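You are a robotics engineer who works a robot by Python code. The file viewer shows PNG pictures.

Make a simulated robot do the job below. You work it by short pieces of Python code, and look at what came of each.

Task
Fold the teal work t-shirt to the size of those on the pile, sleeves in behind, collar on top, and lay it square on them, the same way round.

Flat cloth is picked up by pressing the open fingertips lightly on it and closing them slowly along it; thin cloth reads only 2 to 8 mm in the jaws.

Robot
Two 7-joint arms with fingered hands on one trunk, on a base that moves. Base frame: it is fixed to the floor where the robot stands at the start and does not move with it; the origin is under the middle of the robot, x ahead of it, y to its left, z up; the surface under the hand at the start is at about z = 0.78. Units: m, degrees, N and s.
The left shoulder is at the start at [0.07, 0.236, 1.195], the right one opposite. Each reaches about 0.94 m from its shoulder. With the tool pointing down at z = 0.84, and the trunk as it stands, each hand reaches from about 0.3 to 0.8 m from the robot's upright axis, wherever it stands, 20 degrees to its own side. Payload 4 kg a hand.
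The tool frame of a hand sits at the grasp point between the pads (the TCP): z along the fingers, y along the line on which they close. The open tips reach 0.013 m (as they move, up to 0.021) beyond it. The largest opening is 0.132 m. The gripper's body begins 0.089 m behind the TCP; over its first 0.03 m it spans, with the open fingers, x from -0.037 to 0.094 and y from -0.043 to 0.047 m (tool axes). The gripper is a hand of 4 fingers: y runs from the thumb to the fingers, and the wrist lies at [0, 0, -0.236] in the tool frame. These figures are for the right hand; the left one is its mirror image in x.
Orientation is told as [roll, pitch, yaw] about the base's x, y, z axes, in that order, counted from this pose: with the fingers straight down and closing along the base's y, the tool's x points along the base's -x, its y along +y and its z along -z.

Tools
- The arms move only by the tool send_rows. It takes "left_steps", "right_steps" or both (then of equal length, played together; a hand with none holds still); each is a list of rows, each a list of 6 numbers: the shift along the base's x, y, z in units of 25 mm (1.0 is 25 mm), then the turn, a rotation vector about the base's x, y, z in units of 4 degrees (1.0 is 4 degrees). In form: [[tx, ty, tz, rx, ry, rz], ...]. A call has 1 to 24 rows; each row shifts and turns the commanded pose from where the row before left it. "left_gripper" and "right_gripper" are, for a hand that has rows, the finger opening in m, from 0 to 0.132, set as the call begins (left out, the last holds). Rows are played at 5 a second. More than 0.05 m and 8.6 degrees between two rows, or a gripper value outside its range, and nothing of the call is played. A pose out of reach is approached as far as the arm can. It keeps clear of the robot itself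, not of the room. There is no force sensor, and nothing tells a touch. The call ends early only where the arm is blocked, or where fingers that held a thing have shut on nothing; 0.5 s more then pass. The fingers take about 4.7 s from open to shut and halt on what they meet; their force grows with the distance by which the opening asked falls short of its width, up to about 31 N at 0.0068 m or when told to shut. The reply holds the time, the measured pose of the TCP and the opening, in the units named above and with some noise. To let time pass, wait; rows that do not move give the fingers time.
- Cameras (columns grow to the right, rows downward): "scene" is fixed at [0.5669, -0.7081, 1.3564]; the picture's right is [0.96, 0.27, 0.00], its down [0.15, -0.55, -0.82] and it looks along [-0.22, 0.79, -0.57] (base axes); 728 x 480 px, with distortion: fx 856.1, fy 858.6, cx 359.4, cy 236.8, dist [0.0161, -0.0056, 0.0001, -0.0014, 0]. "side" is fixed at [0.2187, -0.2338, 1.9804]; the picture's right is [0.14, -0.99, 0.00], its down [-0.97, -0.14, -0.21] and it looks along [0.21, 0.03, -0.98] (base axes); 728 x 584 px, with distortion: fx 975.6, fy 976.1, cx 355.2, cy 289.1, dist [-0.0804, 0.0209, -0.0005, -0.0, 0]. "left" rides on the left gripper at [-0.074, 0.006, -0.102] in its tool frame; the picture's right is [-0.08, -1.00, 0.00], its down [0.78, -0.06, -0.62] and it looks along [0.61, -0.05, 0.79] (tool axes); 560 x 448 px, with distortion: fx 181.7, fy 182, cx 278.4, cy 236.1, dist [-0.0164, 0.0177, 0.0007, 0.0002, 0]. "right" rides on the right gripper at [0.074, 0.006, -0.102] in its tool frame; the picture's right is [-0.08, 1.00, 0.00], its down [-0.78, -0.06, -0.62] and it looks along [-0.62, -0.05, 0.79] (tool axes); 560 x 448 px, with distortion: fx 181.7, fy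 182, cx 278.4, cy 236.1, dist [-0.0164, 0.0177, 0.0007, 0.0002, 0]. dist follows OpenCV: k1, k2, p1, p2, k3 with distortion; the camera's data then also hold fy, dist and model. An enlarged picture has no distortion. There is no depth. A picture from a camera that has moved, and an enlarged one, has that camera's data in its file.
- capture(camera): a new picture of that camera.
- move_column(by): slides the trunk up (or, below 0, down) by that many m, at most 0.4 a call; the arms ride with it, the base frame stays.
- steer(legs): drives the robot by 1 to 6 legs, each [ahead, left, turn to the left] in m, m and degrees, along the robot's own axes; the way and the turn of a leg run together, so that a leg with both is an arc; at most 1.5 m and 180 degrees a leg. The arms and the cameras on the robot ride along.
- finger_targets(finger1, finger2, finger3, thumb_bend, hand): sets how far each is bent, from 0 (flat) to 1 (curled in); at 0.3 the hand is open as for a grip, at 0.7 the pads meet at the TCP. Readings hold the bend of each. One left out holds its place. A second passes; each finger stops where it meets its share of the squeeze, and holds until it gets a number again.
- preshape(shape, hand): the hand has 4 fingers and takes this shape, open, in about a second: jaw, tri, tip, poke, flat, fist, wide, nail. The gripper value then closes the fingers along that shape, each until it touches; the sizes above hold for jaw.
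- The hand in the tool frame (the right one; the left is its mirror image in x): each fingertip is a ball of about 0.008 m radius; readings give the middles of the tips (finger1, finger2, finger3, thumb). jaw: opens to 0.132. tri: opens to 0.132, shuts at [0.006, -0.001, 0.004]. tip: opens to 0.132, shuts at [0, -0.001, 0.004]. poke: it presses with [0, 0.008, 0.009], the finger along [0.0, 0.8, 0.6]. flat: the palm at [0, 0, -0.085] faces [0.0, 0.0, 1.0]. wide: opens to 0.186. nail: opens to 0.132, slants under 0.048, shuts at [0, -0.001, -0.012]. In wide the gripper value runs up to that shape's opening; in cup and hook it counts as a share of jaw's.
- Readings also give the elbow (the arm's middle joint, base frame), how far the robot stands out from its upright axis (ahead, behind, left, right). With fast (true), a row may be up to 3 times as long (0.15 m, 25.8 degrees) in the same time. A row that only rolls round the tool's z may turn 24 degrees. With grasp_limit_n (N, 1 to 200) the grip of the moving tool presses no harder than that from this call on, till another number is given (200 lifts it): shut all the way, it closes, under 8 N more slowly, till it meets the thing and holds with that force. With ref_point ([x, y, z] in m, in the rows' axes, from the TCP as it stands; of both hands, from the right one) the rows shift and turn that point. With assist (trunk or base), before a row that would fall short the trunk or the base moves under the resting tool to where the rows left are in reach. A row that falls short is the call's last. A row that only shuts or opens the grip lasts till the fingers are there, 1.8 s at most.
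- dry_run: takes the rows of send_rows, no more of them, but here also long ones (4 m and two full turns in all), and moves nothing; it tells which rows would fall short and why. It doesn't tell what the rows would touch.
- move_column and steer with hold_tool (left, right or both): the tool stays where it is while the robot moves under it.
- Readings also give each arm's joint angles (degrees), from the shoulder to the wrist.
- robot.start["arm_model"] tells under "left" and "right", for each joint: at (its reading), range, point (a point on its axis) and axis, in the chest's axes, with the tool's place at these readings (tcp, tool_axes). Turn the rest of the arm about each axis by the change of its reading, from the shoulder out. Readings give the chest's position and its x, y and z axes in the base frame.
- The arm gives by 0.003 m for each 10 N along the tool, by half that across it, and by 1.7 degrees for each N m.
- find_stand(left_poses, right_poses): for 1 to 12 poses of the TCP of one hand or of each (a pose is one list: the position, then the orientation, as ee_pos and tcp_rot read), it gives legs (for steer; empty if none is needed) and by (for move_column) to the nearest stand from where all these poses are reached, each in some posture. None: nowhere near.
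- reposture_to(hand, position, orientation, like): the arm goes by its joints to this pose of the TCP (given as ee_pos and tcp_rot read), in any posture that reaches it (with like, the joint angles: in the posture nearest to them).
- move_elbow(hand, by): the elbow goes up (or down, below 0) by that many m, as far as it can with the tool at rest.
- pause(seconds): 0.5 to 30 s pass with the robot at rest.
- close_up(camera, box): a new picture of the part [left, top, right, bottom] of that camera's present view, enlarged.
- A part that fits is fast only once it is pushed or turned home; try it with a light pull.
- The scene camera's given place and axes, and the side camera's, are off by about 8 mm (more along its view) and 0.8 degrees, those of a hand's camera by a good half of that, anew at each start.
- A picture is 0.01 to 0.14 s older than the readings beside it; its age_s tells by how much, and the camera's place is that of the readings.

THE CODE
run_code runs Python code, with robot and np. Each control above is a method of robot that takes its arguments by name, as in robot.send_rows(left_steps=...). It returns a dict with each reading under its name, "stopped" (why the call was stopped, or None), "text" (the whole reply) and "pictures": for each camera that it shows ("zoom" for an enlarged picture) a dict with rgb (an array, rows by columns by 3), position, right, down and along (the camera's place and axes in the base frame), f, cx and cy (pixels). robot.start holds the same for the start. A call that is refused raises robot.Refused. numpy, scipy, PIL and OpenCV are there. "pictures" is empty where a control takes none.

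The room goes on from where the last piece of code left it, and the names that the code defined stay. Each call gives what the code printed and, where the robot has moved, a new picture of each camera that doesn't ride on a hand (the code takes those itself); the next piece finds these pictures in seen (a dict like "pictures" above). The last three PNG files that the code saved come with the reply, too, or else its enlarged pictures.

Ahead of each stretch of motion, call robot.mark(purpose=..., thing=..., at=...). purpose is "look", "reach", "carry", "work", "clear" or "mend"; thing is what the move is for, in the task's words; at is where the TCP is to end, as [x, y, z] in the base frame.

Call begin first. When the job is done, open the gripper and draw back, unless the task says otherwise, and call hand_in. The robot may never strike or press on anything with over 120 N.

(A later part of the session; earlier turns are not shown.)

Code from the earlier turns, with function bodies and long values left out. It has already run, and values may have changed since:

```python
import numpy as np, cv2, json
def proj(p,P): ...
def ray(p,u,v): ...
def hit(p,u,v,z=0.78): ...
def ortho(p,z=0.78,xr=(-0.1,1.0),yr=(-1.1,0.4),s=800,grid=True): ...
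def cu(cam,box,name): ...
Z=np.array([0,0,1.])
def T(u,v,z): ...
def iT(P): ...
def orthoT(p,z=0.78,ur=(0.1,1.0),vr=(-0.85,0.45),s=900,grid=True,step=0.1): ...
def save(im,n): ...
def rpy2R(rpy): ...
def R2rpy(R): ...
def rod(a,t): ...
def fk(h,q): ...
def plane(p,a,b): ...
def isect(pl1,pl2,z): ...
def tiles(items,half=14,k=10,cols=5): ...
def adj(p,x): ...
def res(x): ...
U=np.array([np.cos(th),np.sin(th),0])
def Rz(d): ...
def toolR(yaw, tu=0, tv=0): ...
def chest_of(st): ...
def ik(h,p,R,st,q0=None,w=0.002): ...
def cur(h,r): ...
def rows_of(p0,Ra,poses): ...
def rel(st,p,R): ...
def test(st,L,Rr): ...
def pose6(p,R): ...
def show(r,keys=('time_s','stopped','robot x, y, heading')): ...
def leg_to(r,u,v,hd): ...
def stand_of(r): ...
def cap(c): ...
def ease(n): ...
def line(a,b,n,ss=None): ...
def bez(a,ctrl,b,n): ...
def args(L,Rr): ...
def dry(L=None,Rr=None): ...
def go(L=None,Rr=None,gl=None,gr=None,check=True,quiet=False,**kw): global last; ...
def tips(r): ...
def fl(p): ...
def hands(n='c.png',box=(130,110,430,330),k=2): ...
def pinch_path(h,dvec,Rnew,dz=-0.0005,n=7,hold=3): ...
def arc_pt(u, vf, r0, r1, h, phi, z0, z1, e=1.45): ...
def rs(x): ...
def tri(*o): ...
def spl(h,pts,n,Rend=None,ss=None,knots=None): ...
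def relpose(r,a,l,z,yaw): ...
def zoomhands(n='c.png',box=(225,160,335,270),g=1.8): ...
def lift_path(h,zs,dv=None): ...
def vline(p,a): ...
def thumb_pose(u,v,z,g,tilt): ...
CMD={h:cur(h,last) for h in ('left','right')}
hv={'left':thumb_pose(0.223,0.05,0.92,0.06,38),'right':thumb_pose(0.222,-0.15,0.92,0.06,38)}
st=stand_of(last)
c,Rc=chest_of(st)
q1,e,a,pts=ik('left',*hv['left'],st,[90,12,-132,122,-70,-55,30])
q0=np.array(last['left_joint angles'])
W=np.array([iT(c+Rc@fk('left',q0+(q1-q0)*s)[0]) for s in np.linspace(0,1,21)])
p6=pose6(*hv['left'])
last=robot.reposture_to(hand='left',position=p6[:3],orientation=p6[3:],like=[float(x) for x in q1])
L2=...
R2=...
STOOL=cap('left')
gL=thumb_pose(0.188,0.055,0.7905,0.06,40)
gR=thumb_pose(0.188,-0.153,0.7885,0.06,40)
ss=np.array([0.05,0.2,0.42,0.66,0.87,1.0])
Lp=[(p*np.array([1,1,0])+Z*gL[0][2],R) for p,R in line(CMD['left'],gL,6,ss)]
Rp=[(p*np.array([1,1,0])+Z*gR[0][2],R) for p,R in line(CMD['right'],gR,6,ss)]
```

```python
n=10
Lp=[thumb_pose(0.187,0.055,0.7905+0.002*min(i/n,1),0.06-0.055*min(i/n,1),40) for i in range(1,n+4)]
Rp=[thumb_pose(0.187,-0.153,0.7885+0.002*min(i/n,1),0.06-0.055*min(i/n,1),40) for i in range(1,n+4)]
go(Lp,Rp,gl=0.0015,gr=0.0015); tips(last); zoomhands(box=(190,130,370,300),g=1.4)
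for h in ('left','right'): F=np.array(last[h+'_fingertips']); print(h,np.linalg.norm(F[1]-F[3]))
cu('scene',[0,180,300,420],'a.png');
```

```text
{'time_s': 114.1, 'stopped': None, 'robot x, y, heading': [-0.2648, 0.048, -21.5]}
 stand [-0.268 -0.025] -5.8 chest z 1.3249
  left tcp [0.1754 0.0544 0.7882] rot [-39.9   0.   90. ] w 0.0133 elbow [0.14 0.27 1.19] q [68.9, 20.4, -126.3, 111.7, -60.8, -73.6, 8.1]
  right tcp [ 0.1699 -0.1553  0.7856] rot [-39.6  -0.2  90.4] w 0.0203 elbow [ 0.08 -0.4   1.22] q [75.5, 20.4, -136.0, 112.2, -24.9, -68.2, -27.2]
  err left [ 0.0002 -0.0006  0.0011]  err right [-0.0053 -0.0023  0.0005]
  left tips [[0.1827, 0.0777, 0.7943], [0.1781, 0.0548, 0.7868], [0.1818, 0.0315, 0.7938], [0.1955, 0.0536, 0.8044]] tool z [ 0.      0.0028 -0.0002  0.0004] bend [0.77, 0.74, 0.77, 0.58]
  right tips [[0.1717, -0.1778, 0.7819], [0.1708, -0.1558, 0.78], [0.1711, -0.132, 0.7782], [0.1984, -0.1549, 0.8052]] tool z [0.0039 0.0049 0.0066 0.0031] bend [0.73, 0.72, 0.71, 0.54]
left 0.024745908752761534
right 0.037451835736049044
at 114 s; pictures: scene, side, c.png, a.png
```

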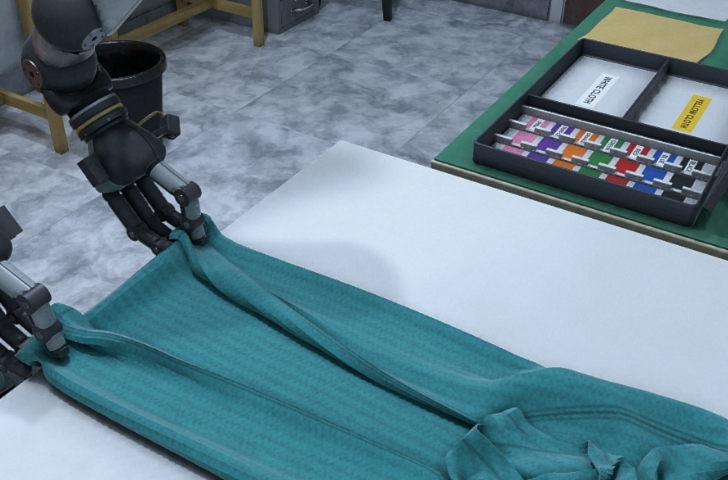

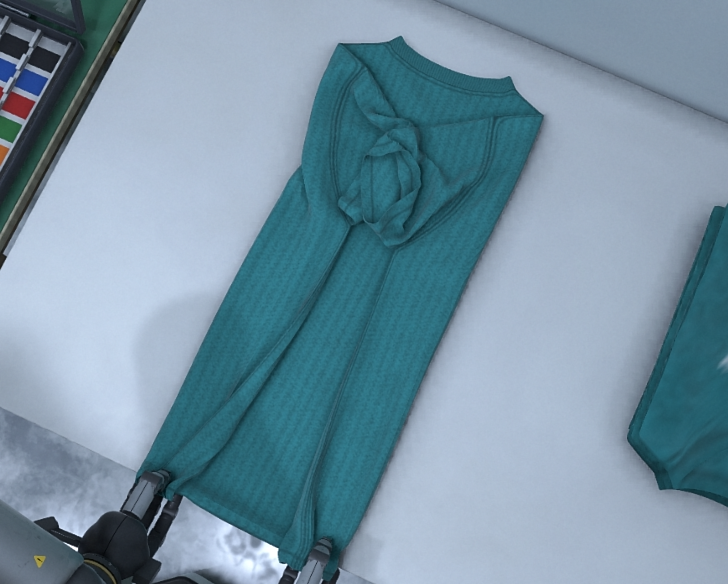

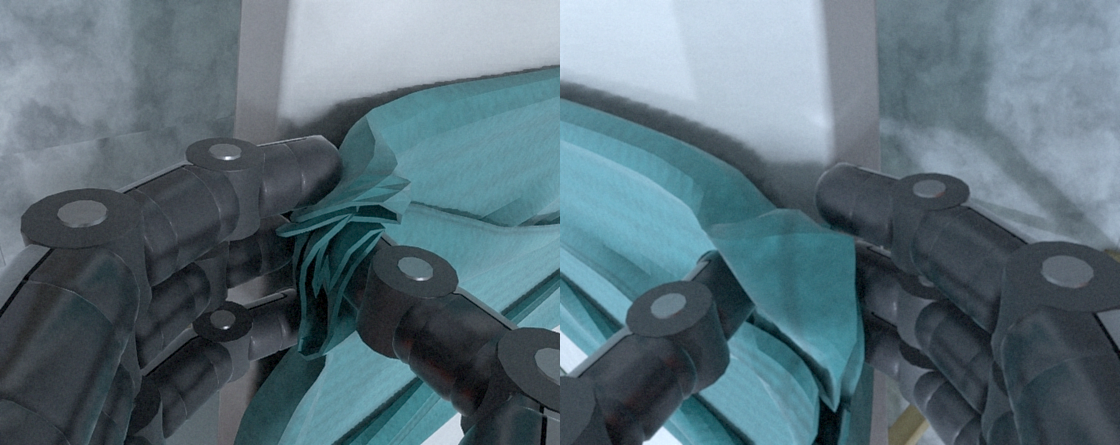

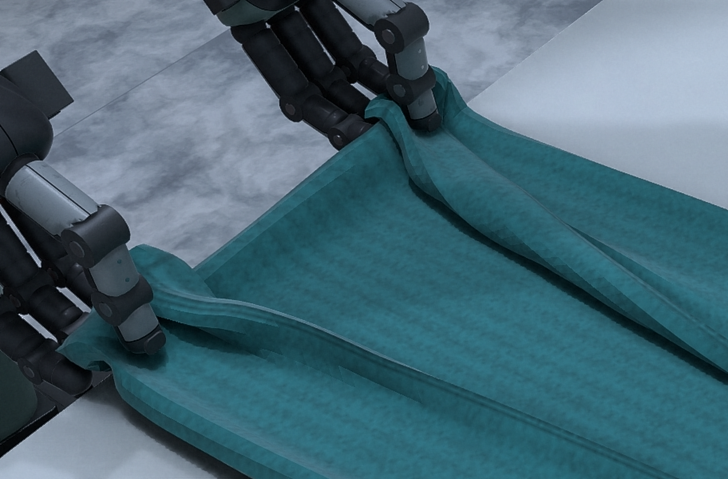

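```python
p,R=CMD['right']; Rp=[(p-U*0.006*min(i/2,1)+Z*0.002*min(i/2,1),R) for i in range(1,7)]
go(None,Rp,gr=0.0); tips(last); zoomhands(box=(190,130,370,300),g=1.4)
for h in ('left','right'): F=np.array(last[h+'_fingertips']); print(h,np.linalg.norm(F[1]-F[3]))
cu('scene',[0,180,300,420],'a.png');
```

```text
{'time_s': 116.7, 'stopped': None, 'robot x, y, heading': [-0.2647, 0.048, -21.5]}
 stand [-0.268 -0.025] -5.8 chest z 1.3248
  left tcp [0.175  0.0547 0.788 ] rot [-39.9   0.   90. ] w 0.0113 elbow [0.14 0.27 1.19] q [68.7, 20.5, -126.1, 111.8, -61.2, -73.9, 8.2]
  right tcp [ 0.169  -0.1547  0.7889] rot [-40.   -0.2  90. ] w 0.0084 elbow [ 0.08 -0.4   1.22] q [75.1, 20.8, -135.2, 112.9, -25.7, -69.3, -27.0]
  err left [-0.0001 -0.0003  0.0009]  err right [-0.0002 -0.0017  0.0018]
  left tips [[0.1827, 0.0778, 0.7927], [0.1785, 0.0542, 0.7852], [0.1819, 0.0312, 0.7941], [0.1935, 0.0548, 0.8028]] tool z [ 0.0013  0.0044 -0.0003  0.0005] bend [0.77, 0.73, 0.77, 0.59]
  right tips [[0.1764, -0.1782, 0.7932], [0.1726, -0.1546, 0.7869], [0.1764, -0.1321, 0.7921], [0.1882, -0.1551, 0.802]] tool z [0.0014 0.0039 0.0024 0.0023] bend [0.77, 0.74, 0.76, 0.6]
left 0.023138928237928392
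right 0.021762582567333315
at 118 s; pictures: scene, side, c.png, a.png
```

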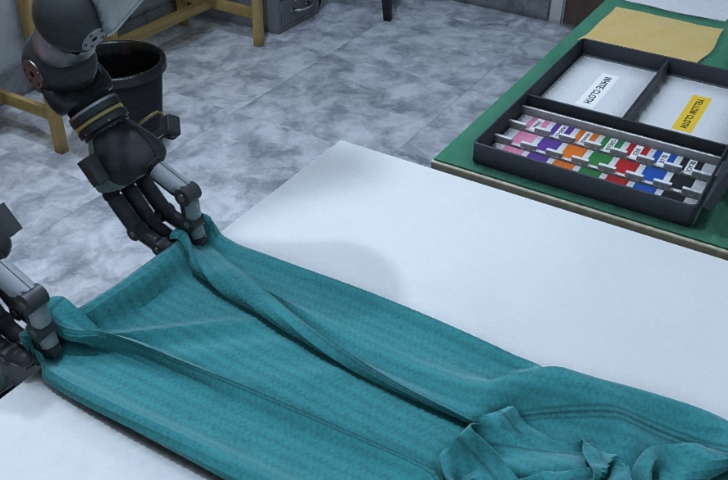

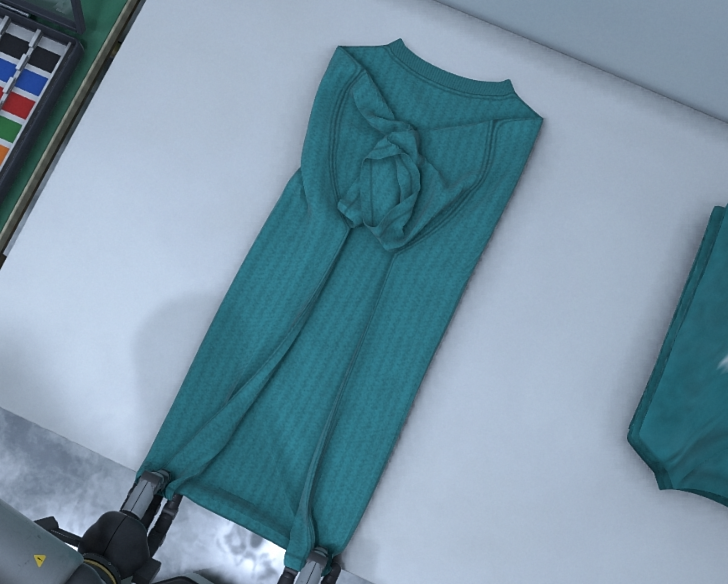

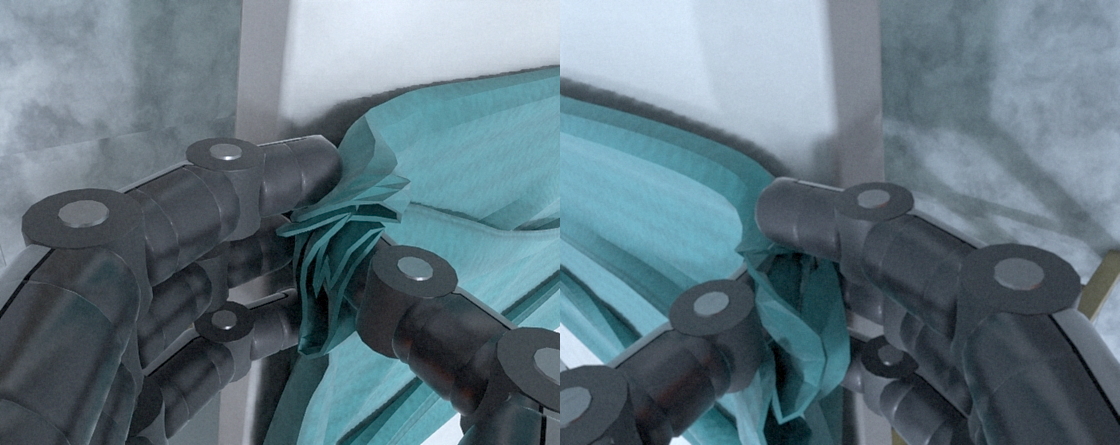

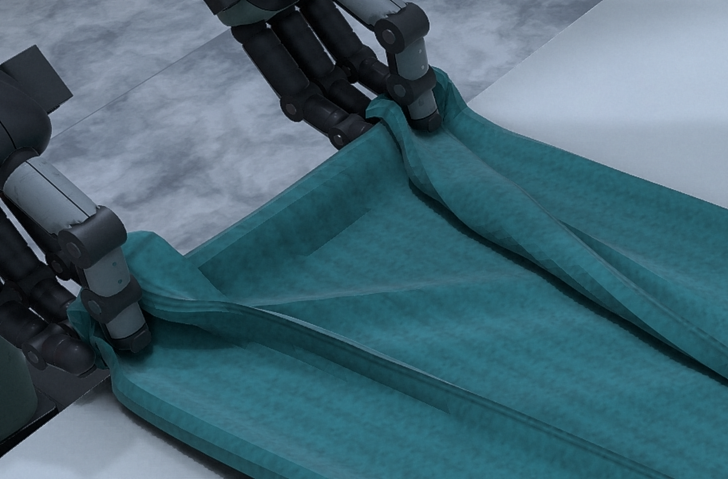

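```python
robot.mark(purpose='work',thing='fold the hem of the teal t-shirt up to the shoulders',at=fl(T(0.68,-0.05,0.81)))
pts=[(0.183,0.86),(0.205,0.98),(0.265,1.075),(0.36,1.095)]
L=spl('left',[(u+0.003,0.055,z) for u,z in pts],22,Rend=toolR(90,tu=-22))
Rr=spl('right',[(u-0.003,-0.153,z) for u,z in pts],22,Rend=toolR(90,tu=-22))
go(L,Rr); tips(last); hands(box=(0,0,560,448),k=1.2)
save(orthoT(cap('side'),z=0.785,ur=(0.1,0.95),vr=(-0.35,0.25),s=1100,step=0.05),'b.png')
```

```text
{'time_s': 123.0, 'stopped': None, 'robot x, y, heading': [-0.2647, 0.048, -21.5]}
 stand [-0.268 -0.025] -5.8 chest z 1.3249
  left tcp [0.363  0.0548 1.0951] rot [-22.1   0.3  90. ] w 0.0101 elbow [0.13 0.31 1.45] q [115.6, 27.9, -114.0, 102.2, -69.3, -2.2, -11.1]
  right tcp [ 0.3566 -0.154   1.0963] rot [-22.2   0.   90.1] w 0.0078 elbow [ 0.08 -0.39  1.44] q [112.3, 19.8, -110.0, 94.8, -67.9, -1.1, -20.7]
  err left [ 0.     -0.0002  0.0001]  err right [-0.0004 -0.001   0.0013]
  left tips [[0.3718, 0.0779, 1.0971], [0.3641, 0.0545, 1.0899], [0.3721, 0.0315, 1.0977], [0.3845, 0.0551, 1.103]] tool z [0.0013 0.0052 0.0011 0.0008] bend [0.77, 0.73, 0.77, 0.6]
  right tips [[0.3692, -0.1769, 1.1044], [0.3574, -0.1545, 1.092], [0.3654, -0.1308, 1.1004], [0.375, -0.1538, 1.1019]] tool z [-0.0028  0.0043 -0.0004  0.0018] bend [0.8, 0.73, 0.78, 0.61]
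at 124 s; pictures: scene, side, c.png, b.png
```

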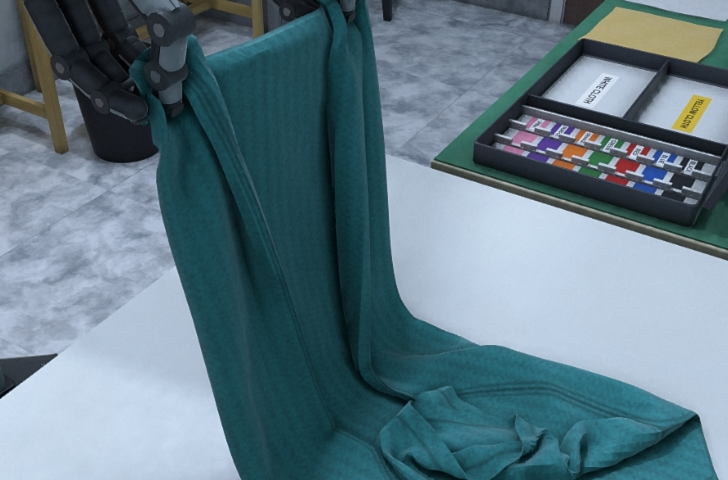

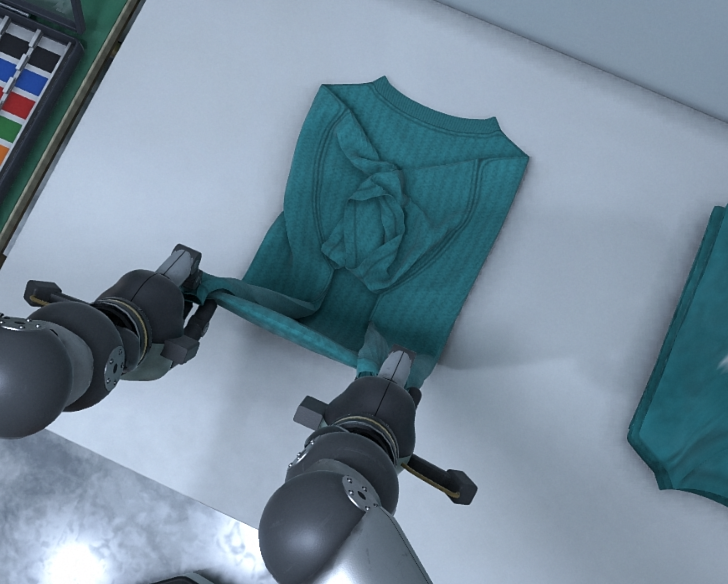

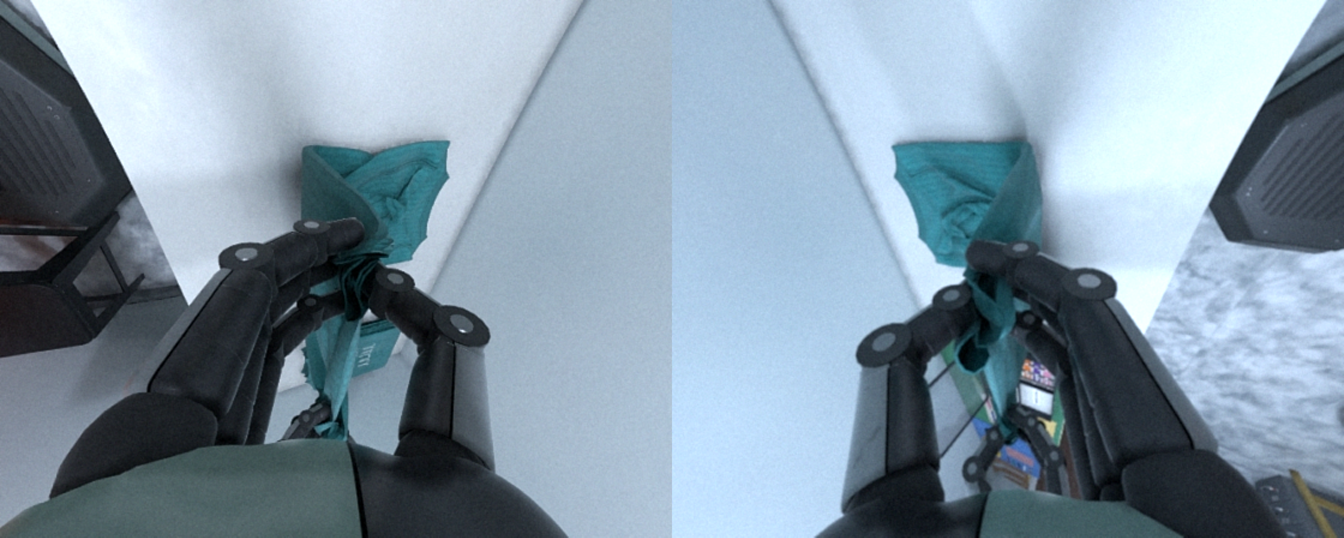

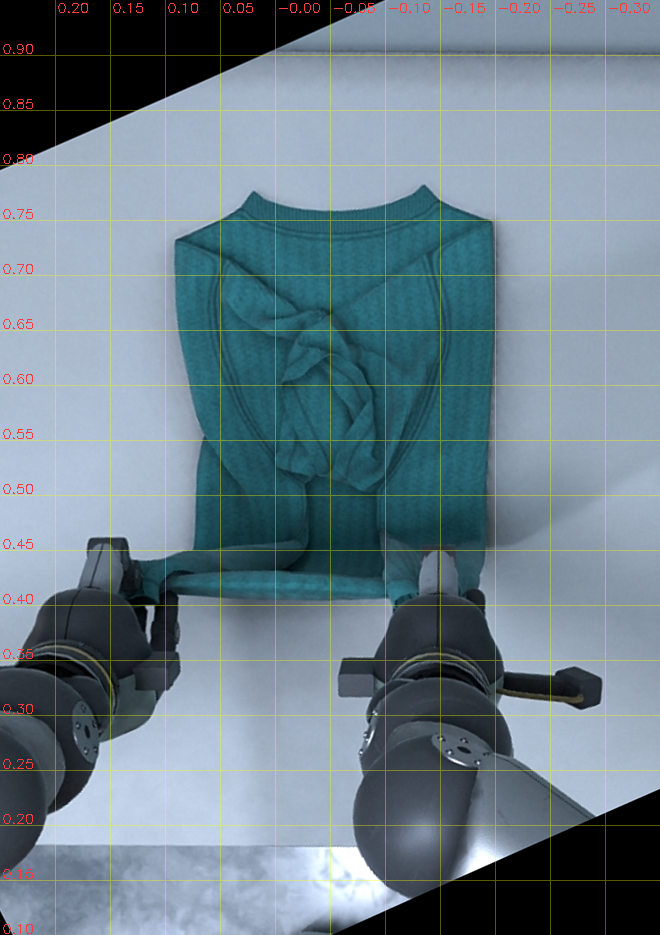

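```python
STOOL2=cap('left')
L=spl('left',[(0.41,0.055,1.083),(0.455,0.055,1.048)],6,Rend=toolR(90,tu=-22))
Rr=spl('right',[(0.41,-0.153,1.083),(0.455,-0.153,1.048)],6,Rend=toolR(90,tu=-22))
go(L,Rr)
q=np.array(last['left_joint angles'])
for ub in (0.0,0.03,0.06):
    q1,e,a,pts=ik('left',*CMD['left'],(ub,-0.05,0,1.325),q); print(ub,q1.round(0),round(e,4))
for stA in [(0.03,-0.05,0,1.325),(0.06,-0.05,0,1.2),(0.14,-0.05,0,1.325)]:
    for P_ in [(T(0.63,0.055,0.9),toolR(90,tu=-5)),(T(0.725,0.055,0.815),toolR(90,tu=0)),(T(0.725,0.055,0.815),toolR(90,tu=8))]:
        q1,e,a,pts=ik('left',*P_,stA,q); print(stA,q1.round(0),round(e,4))
for nm,p in (('a.png',STOOL),('b.png',STOOL2)):
    save(np.clip(255*(orthoT(p,z=0.0,ur=(-1.0,0.4),vr=(-1.0,0.4),s=600)/255.)**0.6,0,255).astype(np.uint8),nm)
```

```text
{'time_s': 125.5, 'stopped': None, 'robot x, y, heading': [-0.2647, 0.048, -21.5]}
 stand [-0.268 -0.025] -5.8 chest z 1.3258
  left tcp [0.4546 0.0546 1.0482] rot [-22.1   0.   90. ] w 0.0101 elbow [0.16 0.27 1.42] q [108.0, 20.5, -118.6, 79.0, -61.5, 0.4, -24.6]
  right tcp [ 0.4543 -0.1539  1.0496] rot [-22.2  -0.   90. ] w 0.0078 elbow [ 0.11 -0.33  1.4 ] q [104.2, 9.2, -114.7, 66.6, -61.0, 3.6, -35.6]
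  err left [-0.0004 -0.0004  0.0002]  err right [-0.0007 -0.0009  0.0016]
0.0 [ 111.   27. -109.  132.  -76.  -14.   13.] 0.0
0.03 [ 113.   25. -110.  137.  -76.  -14.   20.] 0.0
0.06 [ 114.   23. -110.  143.  -77.  -14.   28.] 0.0
(0.03, -0.05, 0, 1.325) [  94.   15. -121.   78.  -60.    6.  -25.] 0.0
(0.03, -0.05, 0, 1.325) [  76.  -10. -146.   18.  -49.   41.  -38.] 0.0061
(0.03, -0.05, 0, 1.325) [  77.   -9. -146.   19.  -49.   45.  -38.] 0.018
(0.06, -0.05, 0, 1.2) [ 108.   20. -115.   92.  -69.   11.  -19.] 0.0
(0.06, -0.05, 0, 1.2) [  96.    2. -128.   50.  -63.   28.  -38.] 0.0
(0.06, -0.05, 0, 1.2) [  91.  -10. -146.   27.  -65.   54.  -45.] 0.0007
(0.14, -0.05, 0, 1.325) [  97.   22. -121.  104.  -61.   -5.  -10.] 0.0
(0.14, -0.05, 0, 1.325) [  85.   10. -124.   66.  -56.    9.  -30.] 0.0
(0.14, -0.05, 0, 1.325) [  84.    3. -128.   52.  -59.   24.  -35.] 0.0
at 126 s; pictures: scene, side, a.png, b.png
```

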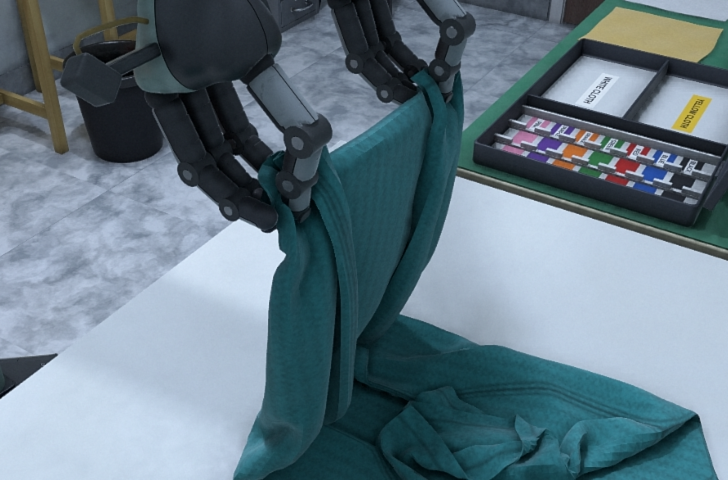

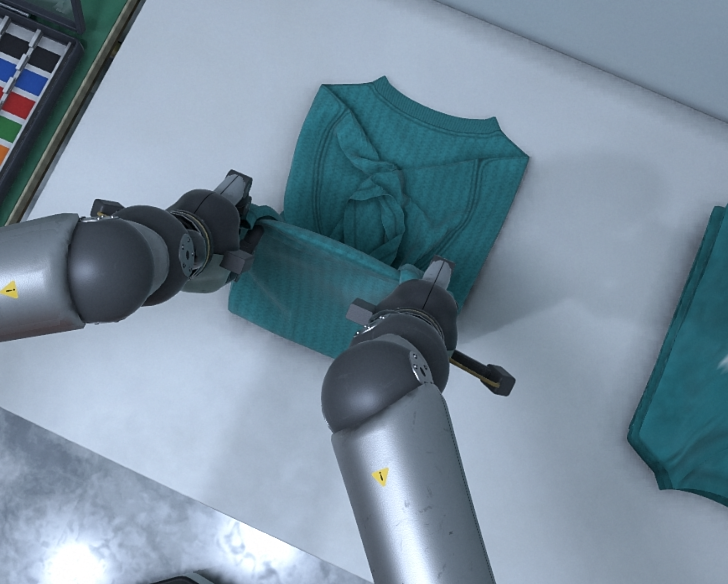

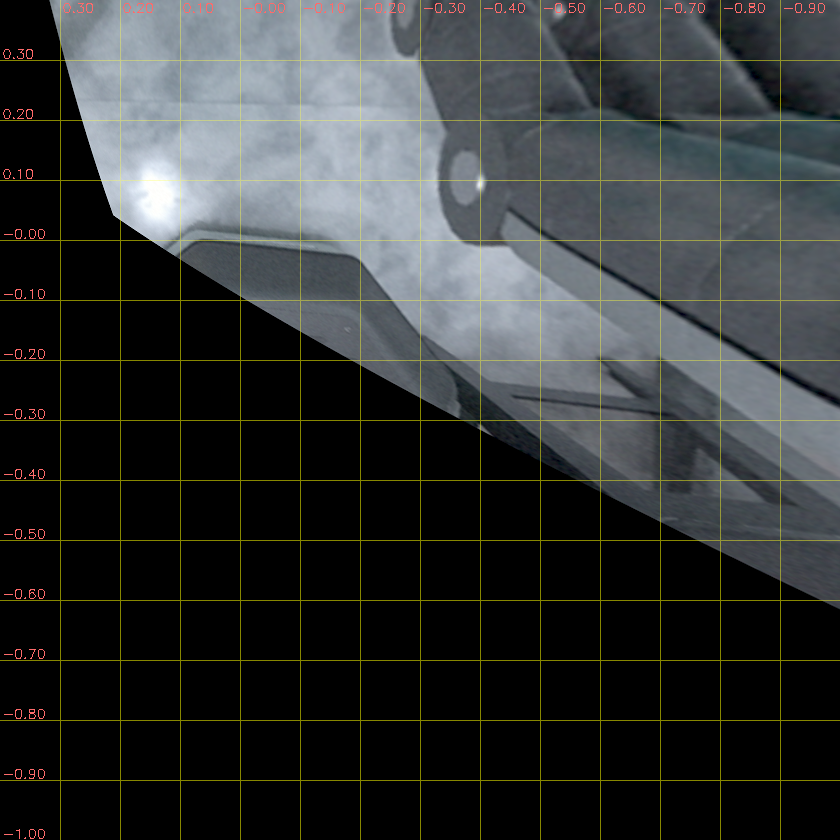

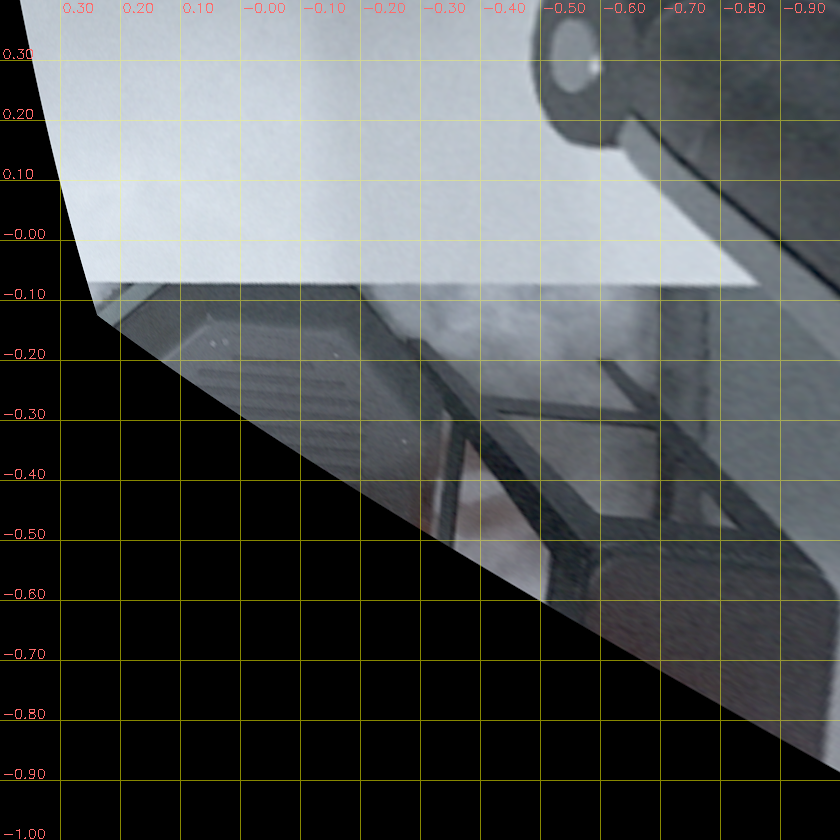

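```python
lg=leg_to(last,0.065,0.01,-3); print(lg)
last=robot.steer(legs=[lg],hold_tool='both'); show(last)
for h in CMD: print(h,(iT(last[h+'_ee_pos'])-iT(CMD[h][0])).round(4))
CMD={h:cur(h,last) for h in ('left','right')}
save(orthoT(cap('side'),z=0.785,ur=(0.1,0.95),vr=(-0.35,0.25),s=1100,step=0.05),'b.png')
```

```text
[0.3291479044725433, 0.06085351665948038, 2.8000000000000007]
{'time_s': 133.0, 'stopped': None, 'robot x, y, heading': [0.0218, -0.0054, -19.0]}
 stand [0.022 0.001] -3.3 chest z 1.3243
  left tcp [0.4595 0.0523 1.0479] rot [-21.9   0.1  90.1] w 0.0101 elbow [0.43 0.29 1.45] q [114.2, 18.0, -109.5, 134.1, -76.0, -11.1, 27.9]
  right tcp [ 0.4587 -0.1563  1.0493] rot [-22.1   0.1  90. ] w 0.0078 elbow [ 0.35 -0.42  1.44] q [113.8, 33.5, -111.4, 138.2, -73.7, -14.5, 8.9]
left [ 0.0045 -0.0027 -0.0001]
right [ 0.0037 -0.0033  0.0013]
at 134 s; pictures: scene, side, b.png
```

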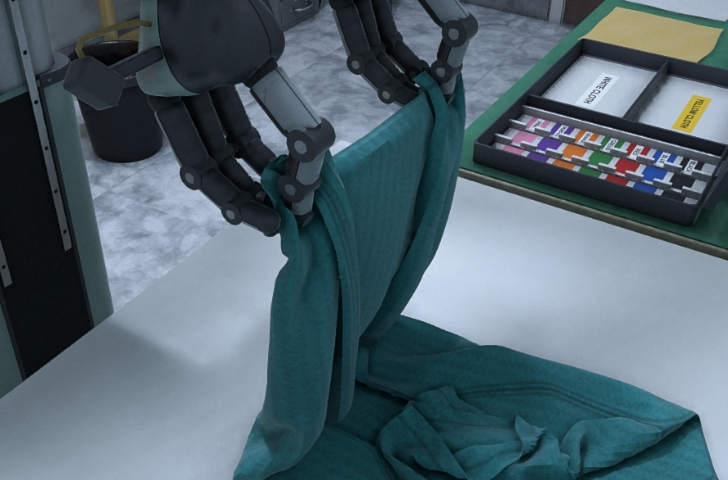

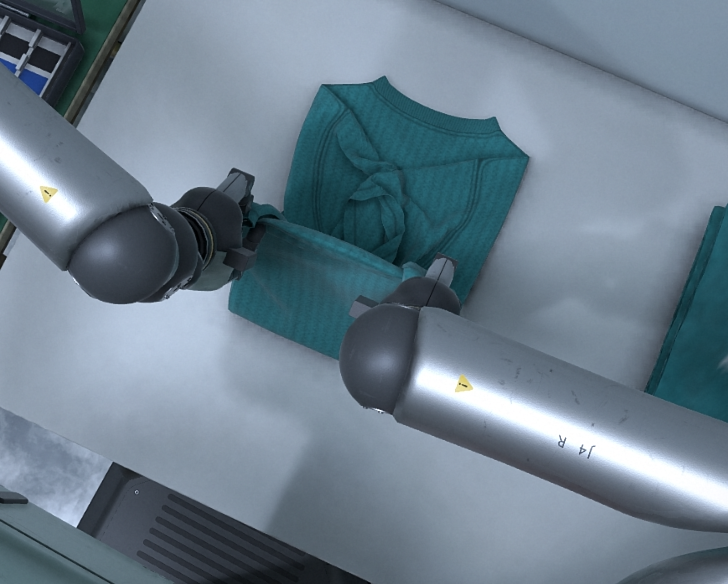

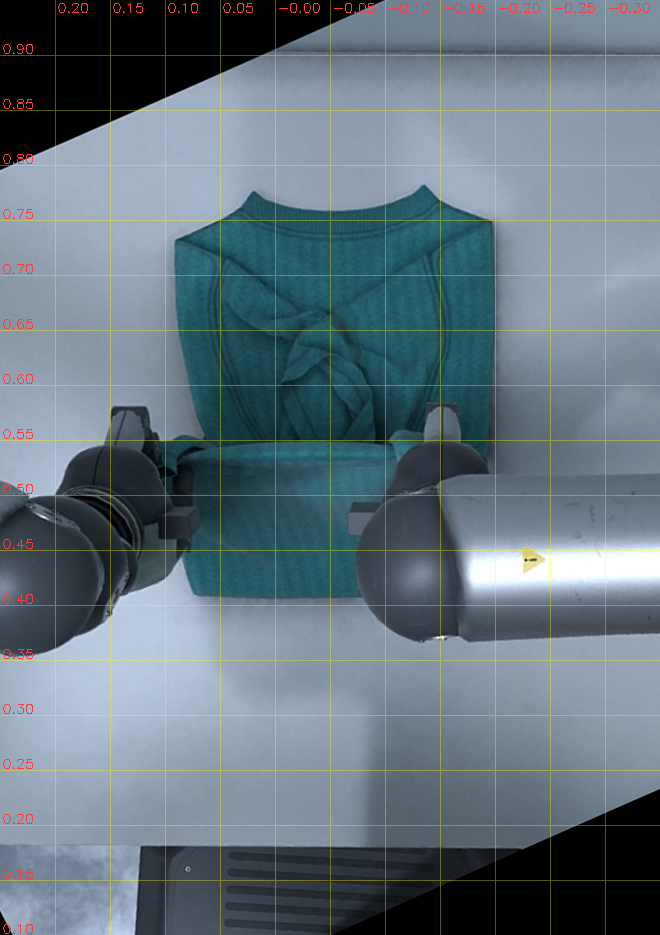

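```python
pts=[(0.55,0.995),(0.648,0.91),(0.718,0.818)]
for tl_ in (-10,-15,-20,-25):
    L=spl('left',[(u-0.002,0.051,z) for u,z in pts],18,Rend=toolR(90,tu=tl_))
    Rr=spl('right',[(u+0.004,-0.157,z) for u,z in pts],18,Rend=toolR(90,tu=tl_))
    t=dry(L,Rr); print(tl_,t)
    if 'every row' in t: break
L=spl('left',[(u-0.002,0.051,z) for u,z in pts],18,Rend=toolR(90,tu=tl_-3))
Rr=spl('right',[(u+0.004,-0.157,z) for u,z in pts],18,Rend=toolR(90,tu=tl_-3))
go(L,Rr); tips(last); hands(box=(0,0,560,448),k=1.2)
save(orthoT(cap('side'),z=0.79,ur=(0.3,0.95),vr=(-0.35,0.25),s=1400,step=0.05),'b.png')
```

```text
-10 every row is in reach
{'time_s': 137.9, 'stopped': None, 'robot x, y, heading': [0.0218, -0.0053, -19.0]}
 stand [0.022 0.001] -3.3 chest z 1.3246
  left tcp [0.7153 0.0505 0.8178] rot [-13.2  -0.1  90. ] w 0.0099 elbow [0.45 0.21 1.27] q [83.6, 3.2, -126.5, 51.6, -49.2, 4.7, -29.7]
  right tcp [ 0.7217 -0.1566  0.8188] rot [-13.3   0.1  90.1] w 0.0075 elbow [ 0.42 -0.27  1.26] q [82.3, 5.9, -124.4, 47.5, -48.3, 6.9, -42.9]
  err left [-0.0007 -0.0005 -0.0002]  err right [-0.0003  0.0004  0.0008]
  left tips [[0.7243, 0.0736, 0.8186], [0.7153, 0.0504, 0.812], [0.7247, 0.0272, 0.8188], [0.7375, 0.0502, 0.8223]] tool z [0.0013 0.0056 0.0011 0.0007] bend [0.77, 0.72, 0.77, 0.6]
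  right tips [[0.7354, -0.1796, 0.8249], [0.7219, -0.1572, 0.8144], [0.7324, -0.1341, 0.8213], [0.7408, -0.1565, 0.8215]] tool z [-0.0028  0.0043  0.      0.0018] bend [0.8, 0.73, 0.78, 0.62]
at 138 s; pictures: scene, side, c.png, b.png
```

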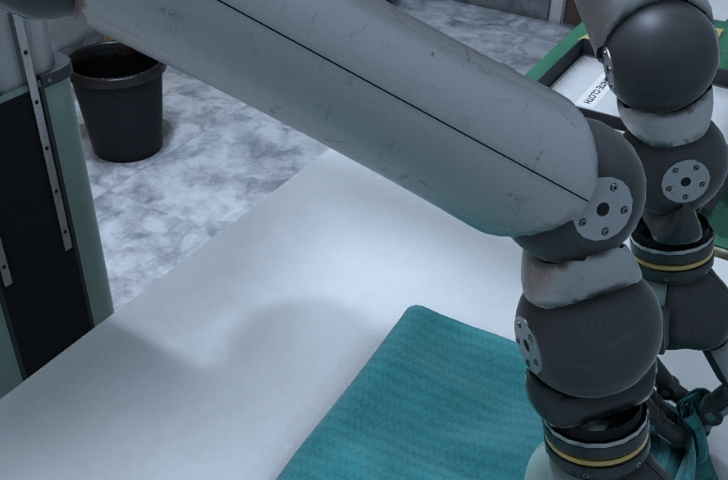

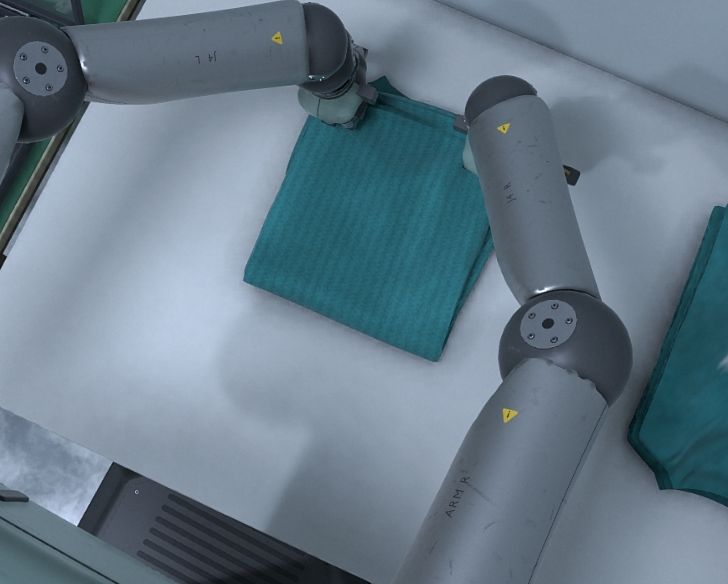

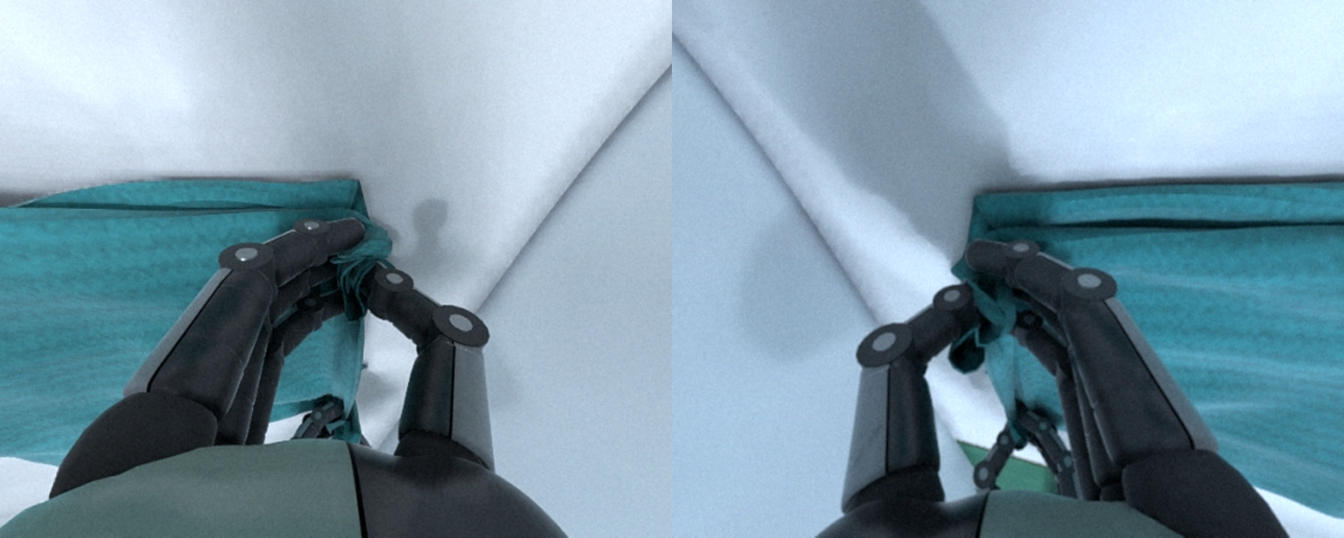

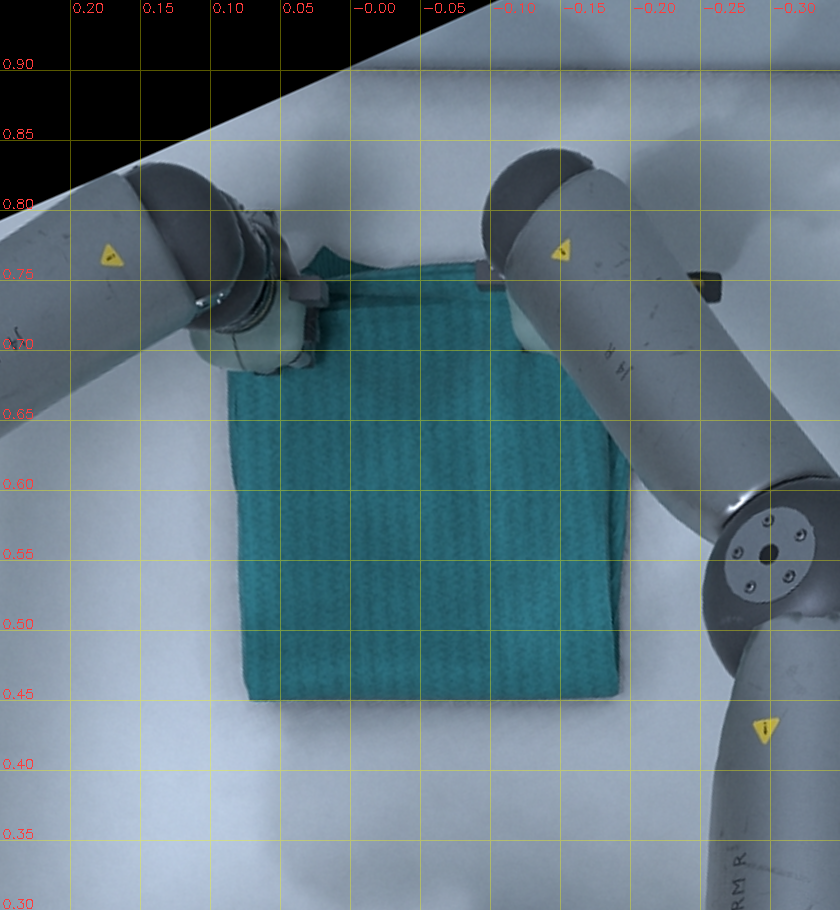

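```python
robot.mark(purpose='mend',thing='length of the folded teal t-shirt',at=fl(T(0.674,-0.05,0.82)))
pts=[(0.635,0.915),(0.535,1.025),(0.468,1.08),(0.452,1.056)]
kn_=[0,0.34,0.66,0.88,1]
L=spl('left',[(u,0.051,z) for u,z in pts],18,Rend=toolR(90,tu=-16),knots=kn_)
Rr=spl('right',[(u+0.002,-0.157,z) for u,z in pts],18,Rend=toolR(90,tu=-16),knots=kn_)
go(L,Rr)
save(orthoT(cap('side'),z=0.79,ur=(0.3,0.95),vr=(-0.35,0.25),s=1400,step=0.05),'b.png')
```

```text
{'time_s': 142.2, 'stopped': None, 'robot x, y, heading': [0.0218, -0.0053, -19.0]}
 stand [0.022 0.001] -3.3 chest z 1.3243
  left tcp [0.4509 0.0511 1.0563] rot [-15.7   0.   90. ] w 0.0099 elbow [0.41 0.3  1.48] q [119.4, 19.0, -112.4, 132.2, -69.1, -1.9, 23.7]
  right tcp [ 0.4532 -0.1566  1.0564] rot [-16.1   0.   90.2] w 0.0075 elbow [ 0.34 -0.42  1.46] q [117.7, 33.6, -113.3, 135.3, -70.3, -5.2, 5.2]
  err left [-0.0011  0.0001  0.0003]  err right [-0.0008  0.0004  0.0004]
at 143 s; pictures: scene, side, b.png
```

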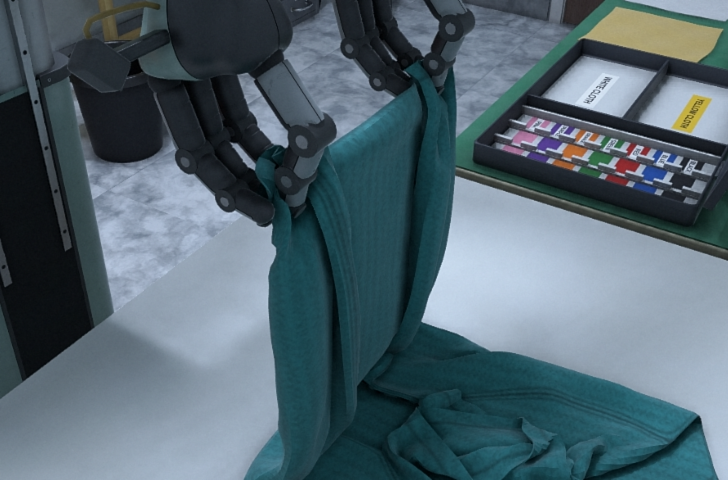

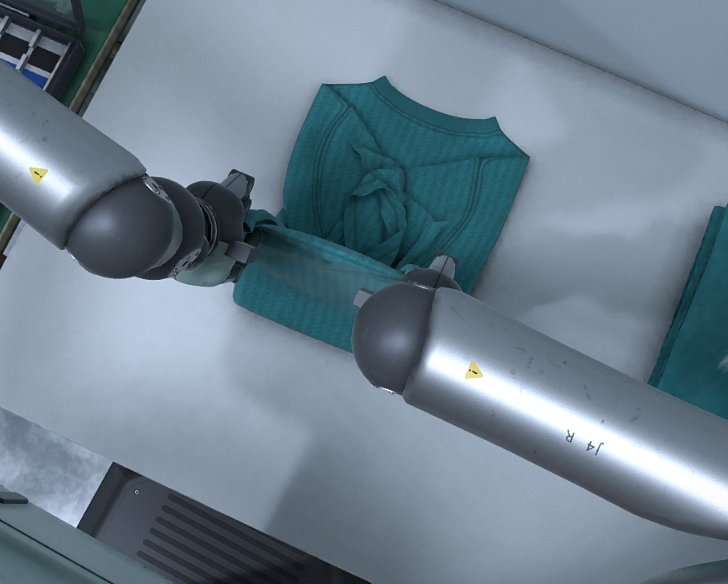

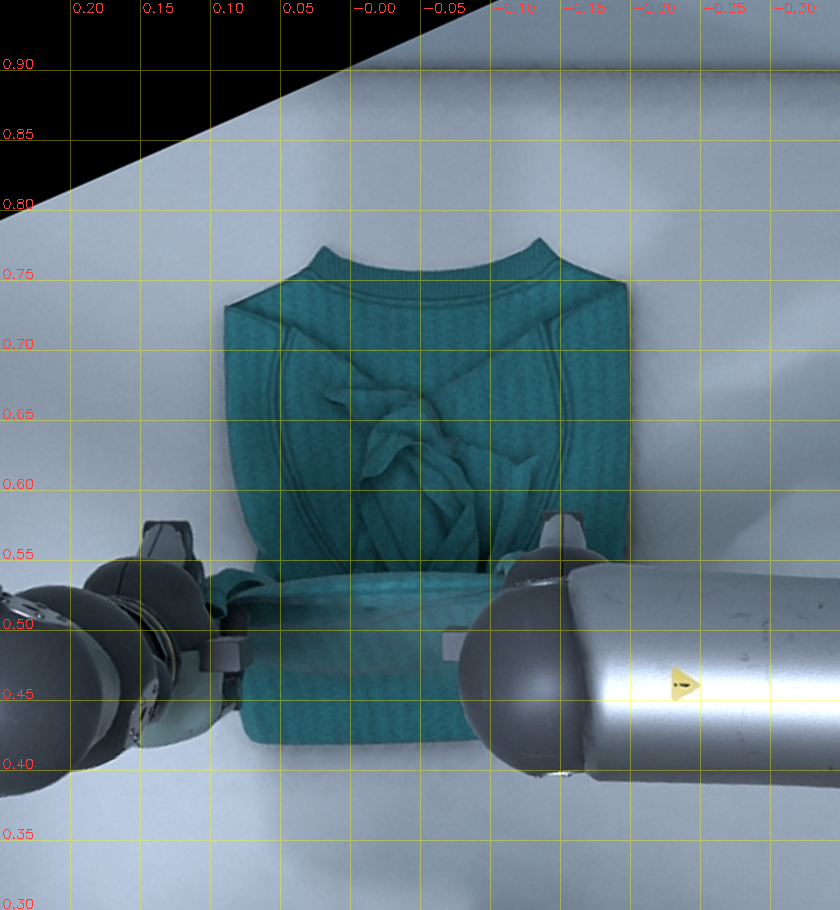

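```python
robot.mark(purpose='work',thing='fold the hem of the teal t-shirt up to the shoulders',at=fl(T(0.664,-0.05,0.82)))
pts=[(0.525,0.98),(0.60,0.897),(0.664,0.822)]
L=spl('left',[(u-0.001,0.050,z) for u,z in pts],16,Rend=toolR(90,tu=0))
Rr=spl('right',[(u+0.002,-0.159,z) for u,z in pts],16,Rend=toolR(90,tu=0))
go(L,Rr); tips(last); hands(box=(0,0,560,448),k=1.2)
save(orthoT(cap('side'),z=0.79,ur=(0.3,0.95),vr=(-0.35,0.25),s=1400,step=0.05),'b.png')
```

```text
{'time_s': 146.7, 'stopped': None, 'robot x, y, heading': [0.0217, -0.0053, -19.0]}
 stand [0.022 0.001] -3.3 chest z 1.3241
  left tcp [0.6629 0.0496 0.822 ] rot [-0.2 -0.1 90. ] w 0.0093 elbow [0.45 0.2  1.27] q [84.4, 1.9, -126.2, 50.2, -57.0, 17.2, -31.0]
  right tcp [ 0.6666 -0.1589  0.8223] rot [-0.2  0.  90. ] w 0.0075 elbow [ 0.42 -0.26  1.27] q [83.8, 4.3, -126.7, 46.7, -56.9, 19.2, -43.2]
  err left [-0.0001 -0.0004  0.    ]  err right [0.0006 0.0001 0.0003]
  left tips [[0.6718, 0.0727, 0.8208], [0.6608, 0.0499, 0.8173], [0.6723, 0.0263, 0.8209], [0.6843, 0.0501, 0.821]] tool z [0.0013 0.0047 0.0011 0.0011] bend [0.77, 0.72, 0.77, 0.6]
  right tips [[0.6812, -0.1819, 0.8252], [0.6661, -0.1591, 0.8172], [0.6776, -0.1364, 0.8223], [0.6847, -0.1595, 0.8222]] tool z [-0.0028  0.0051  0.      0.0002] bend [0.8, 0.72, 0.78, 0.62]
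at 149 s; pictures: scene, side, c.png, b.png
```

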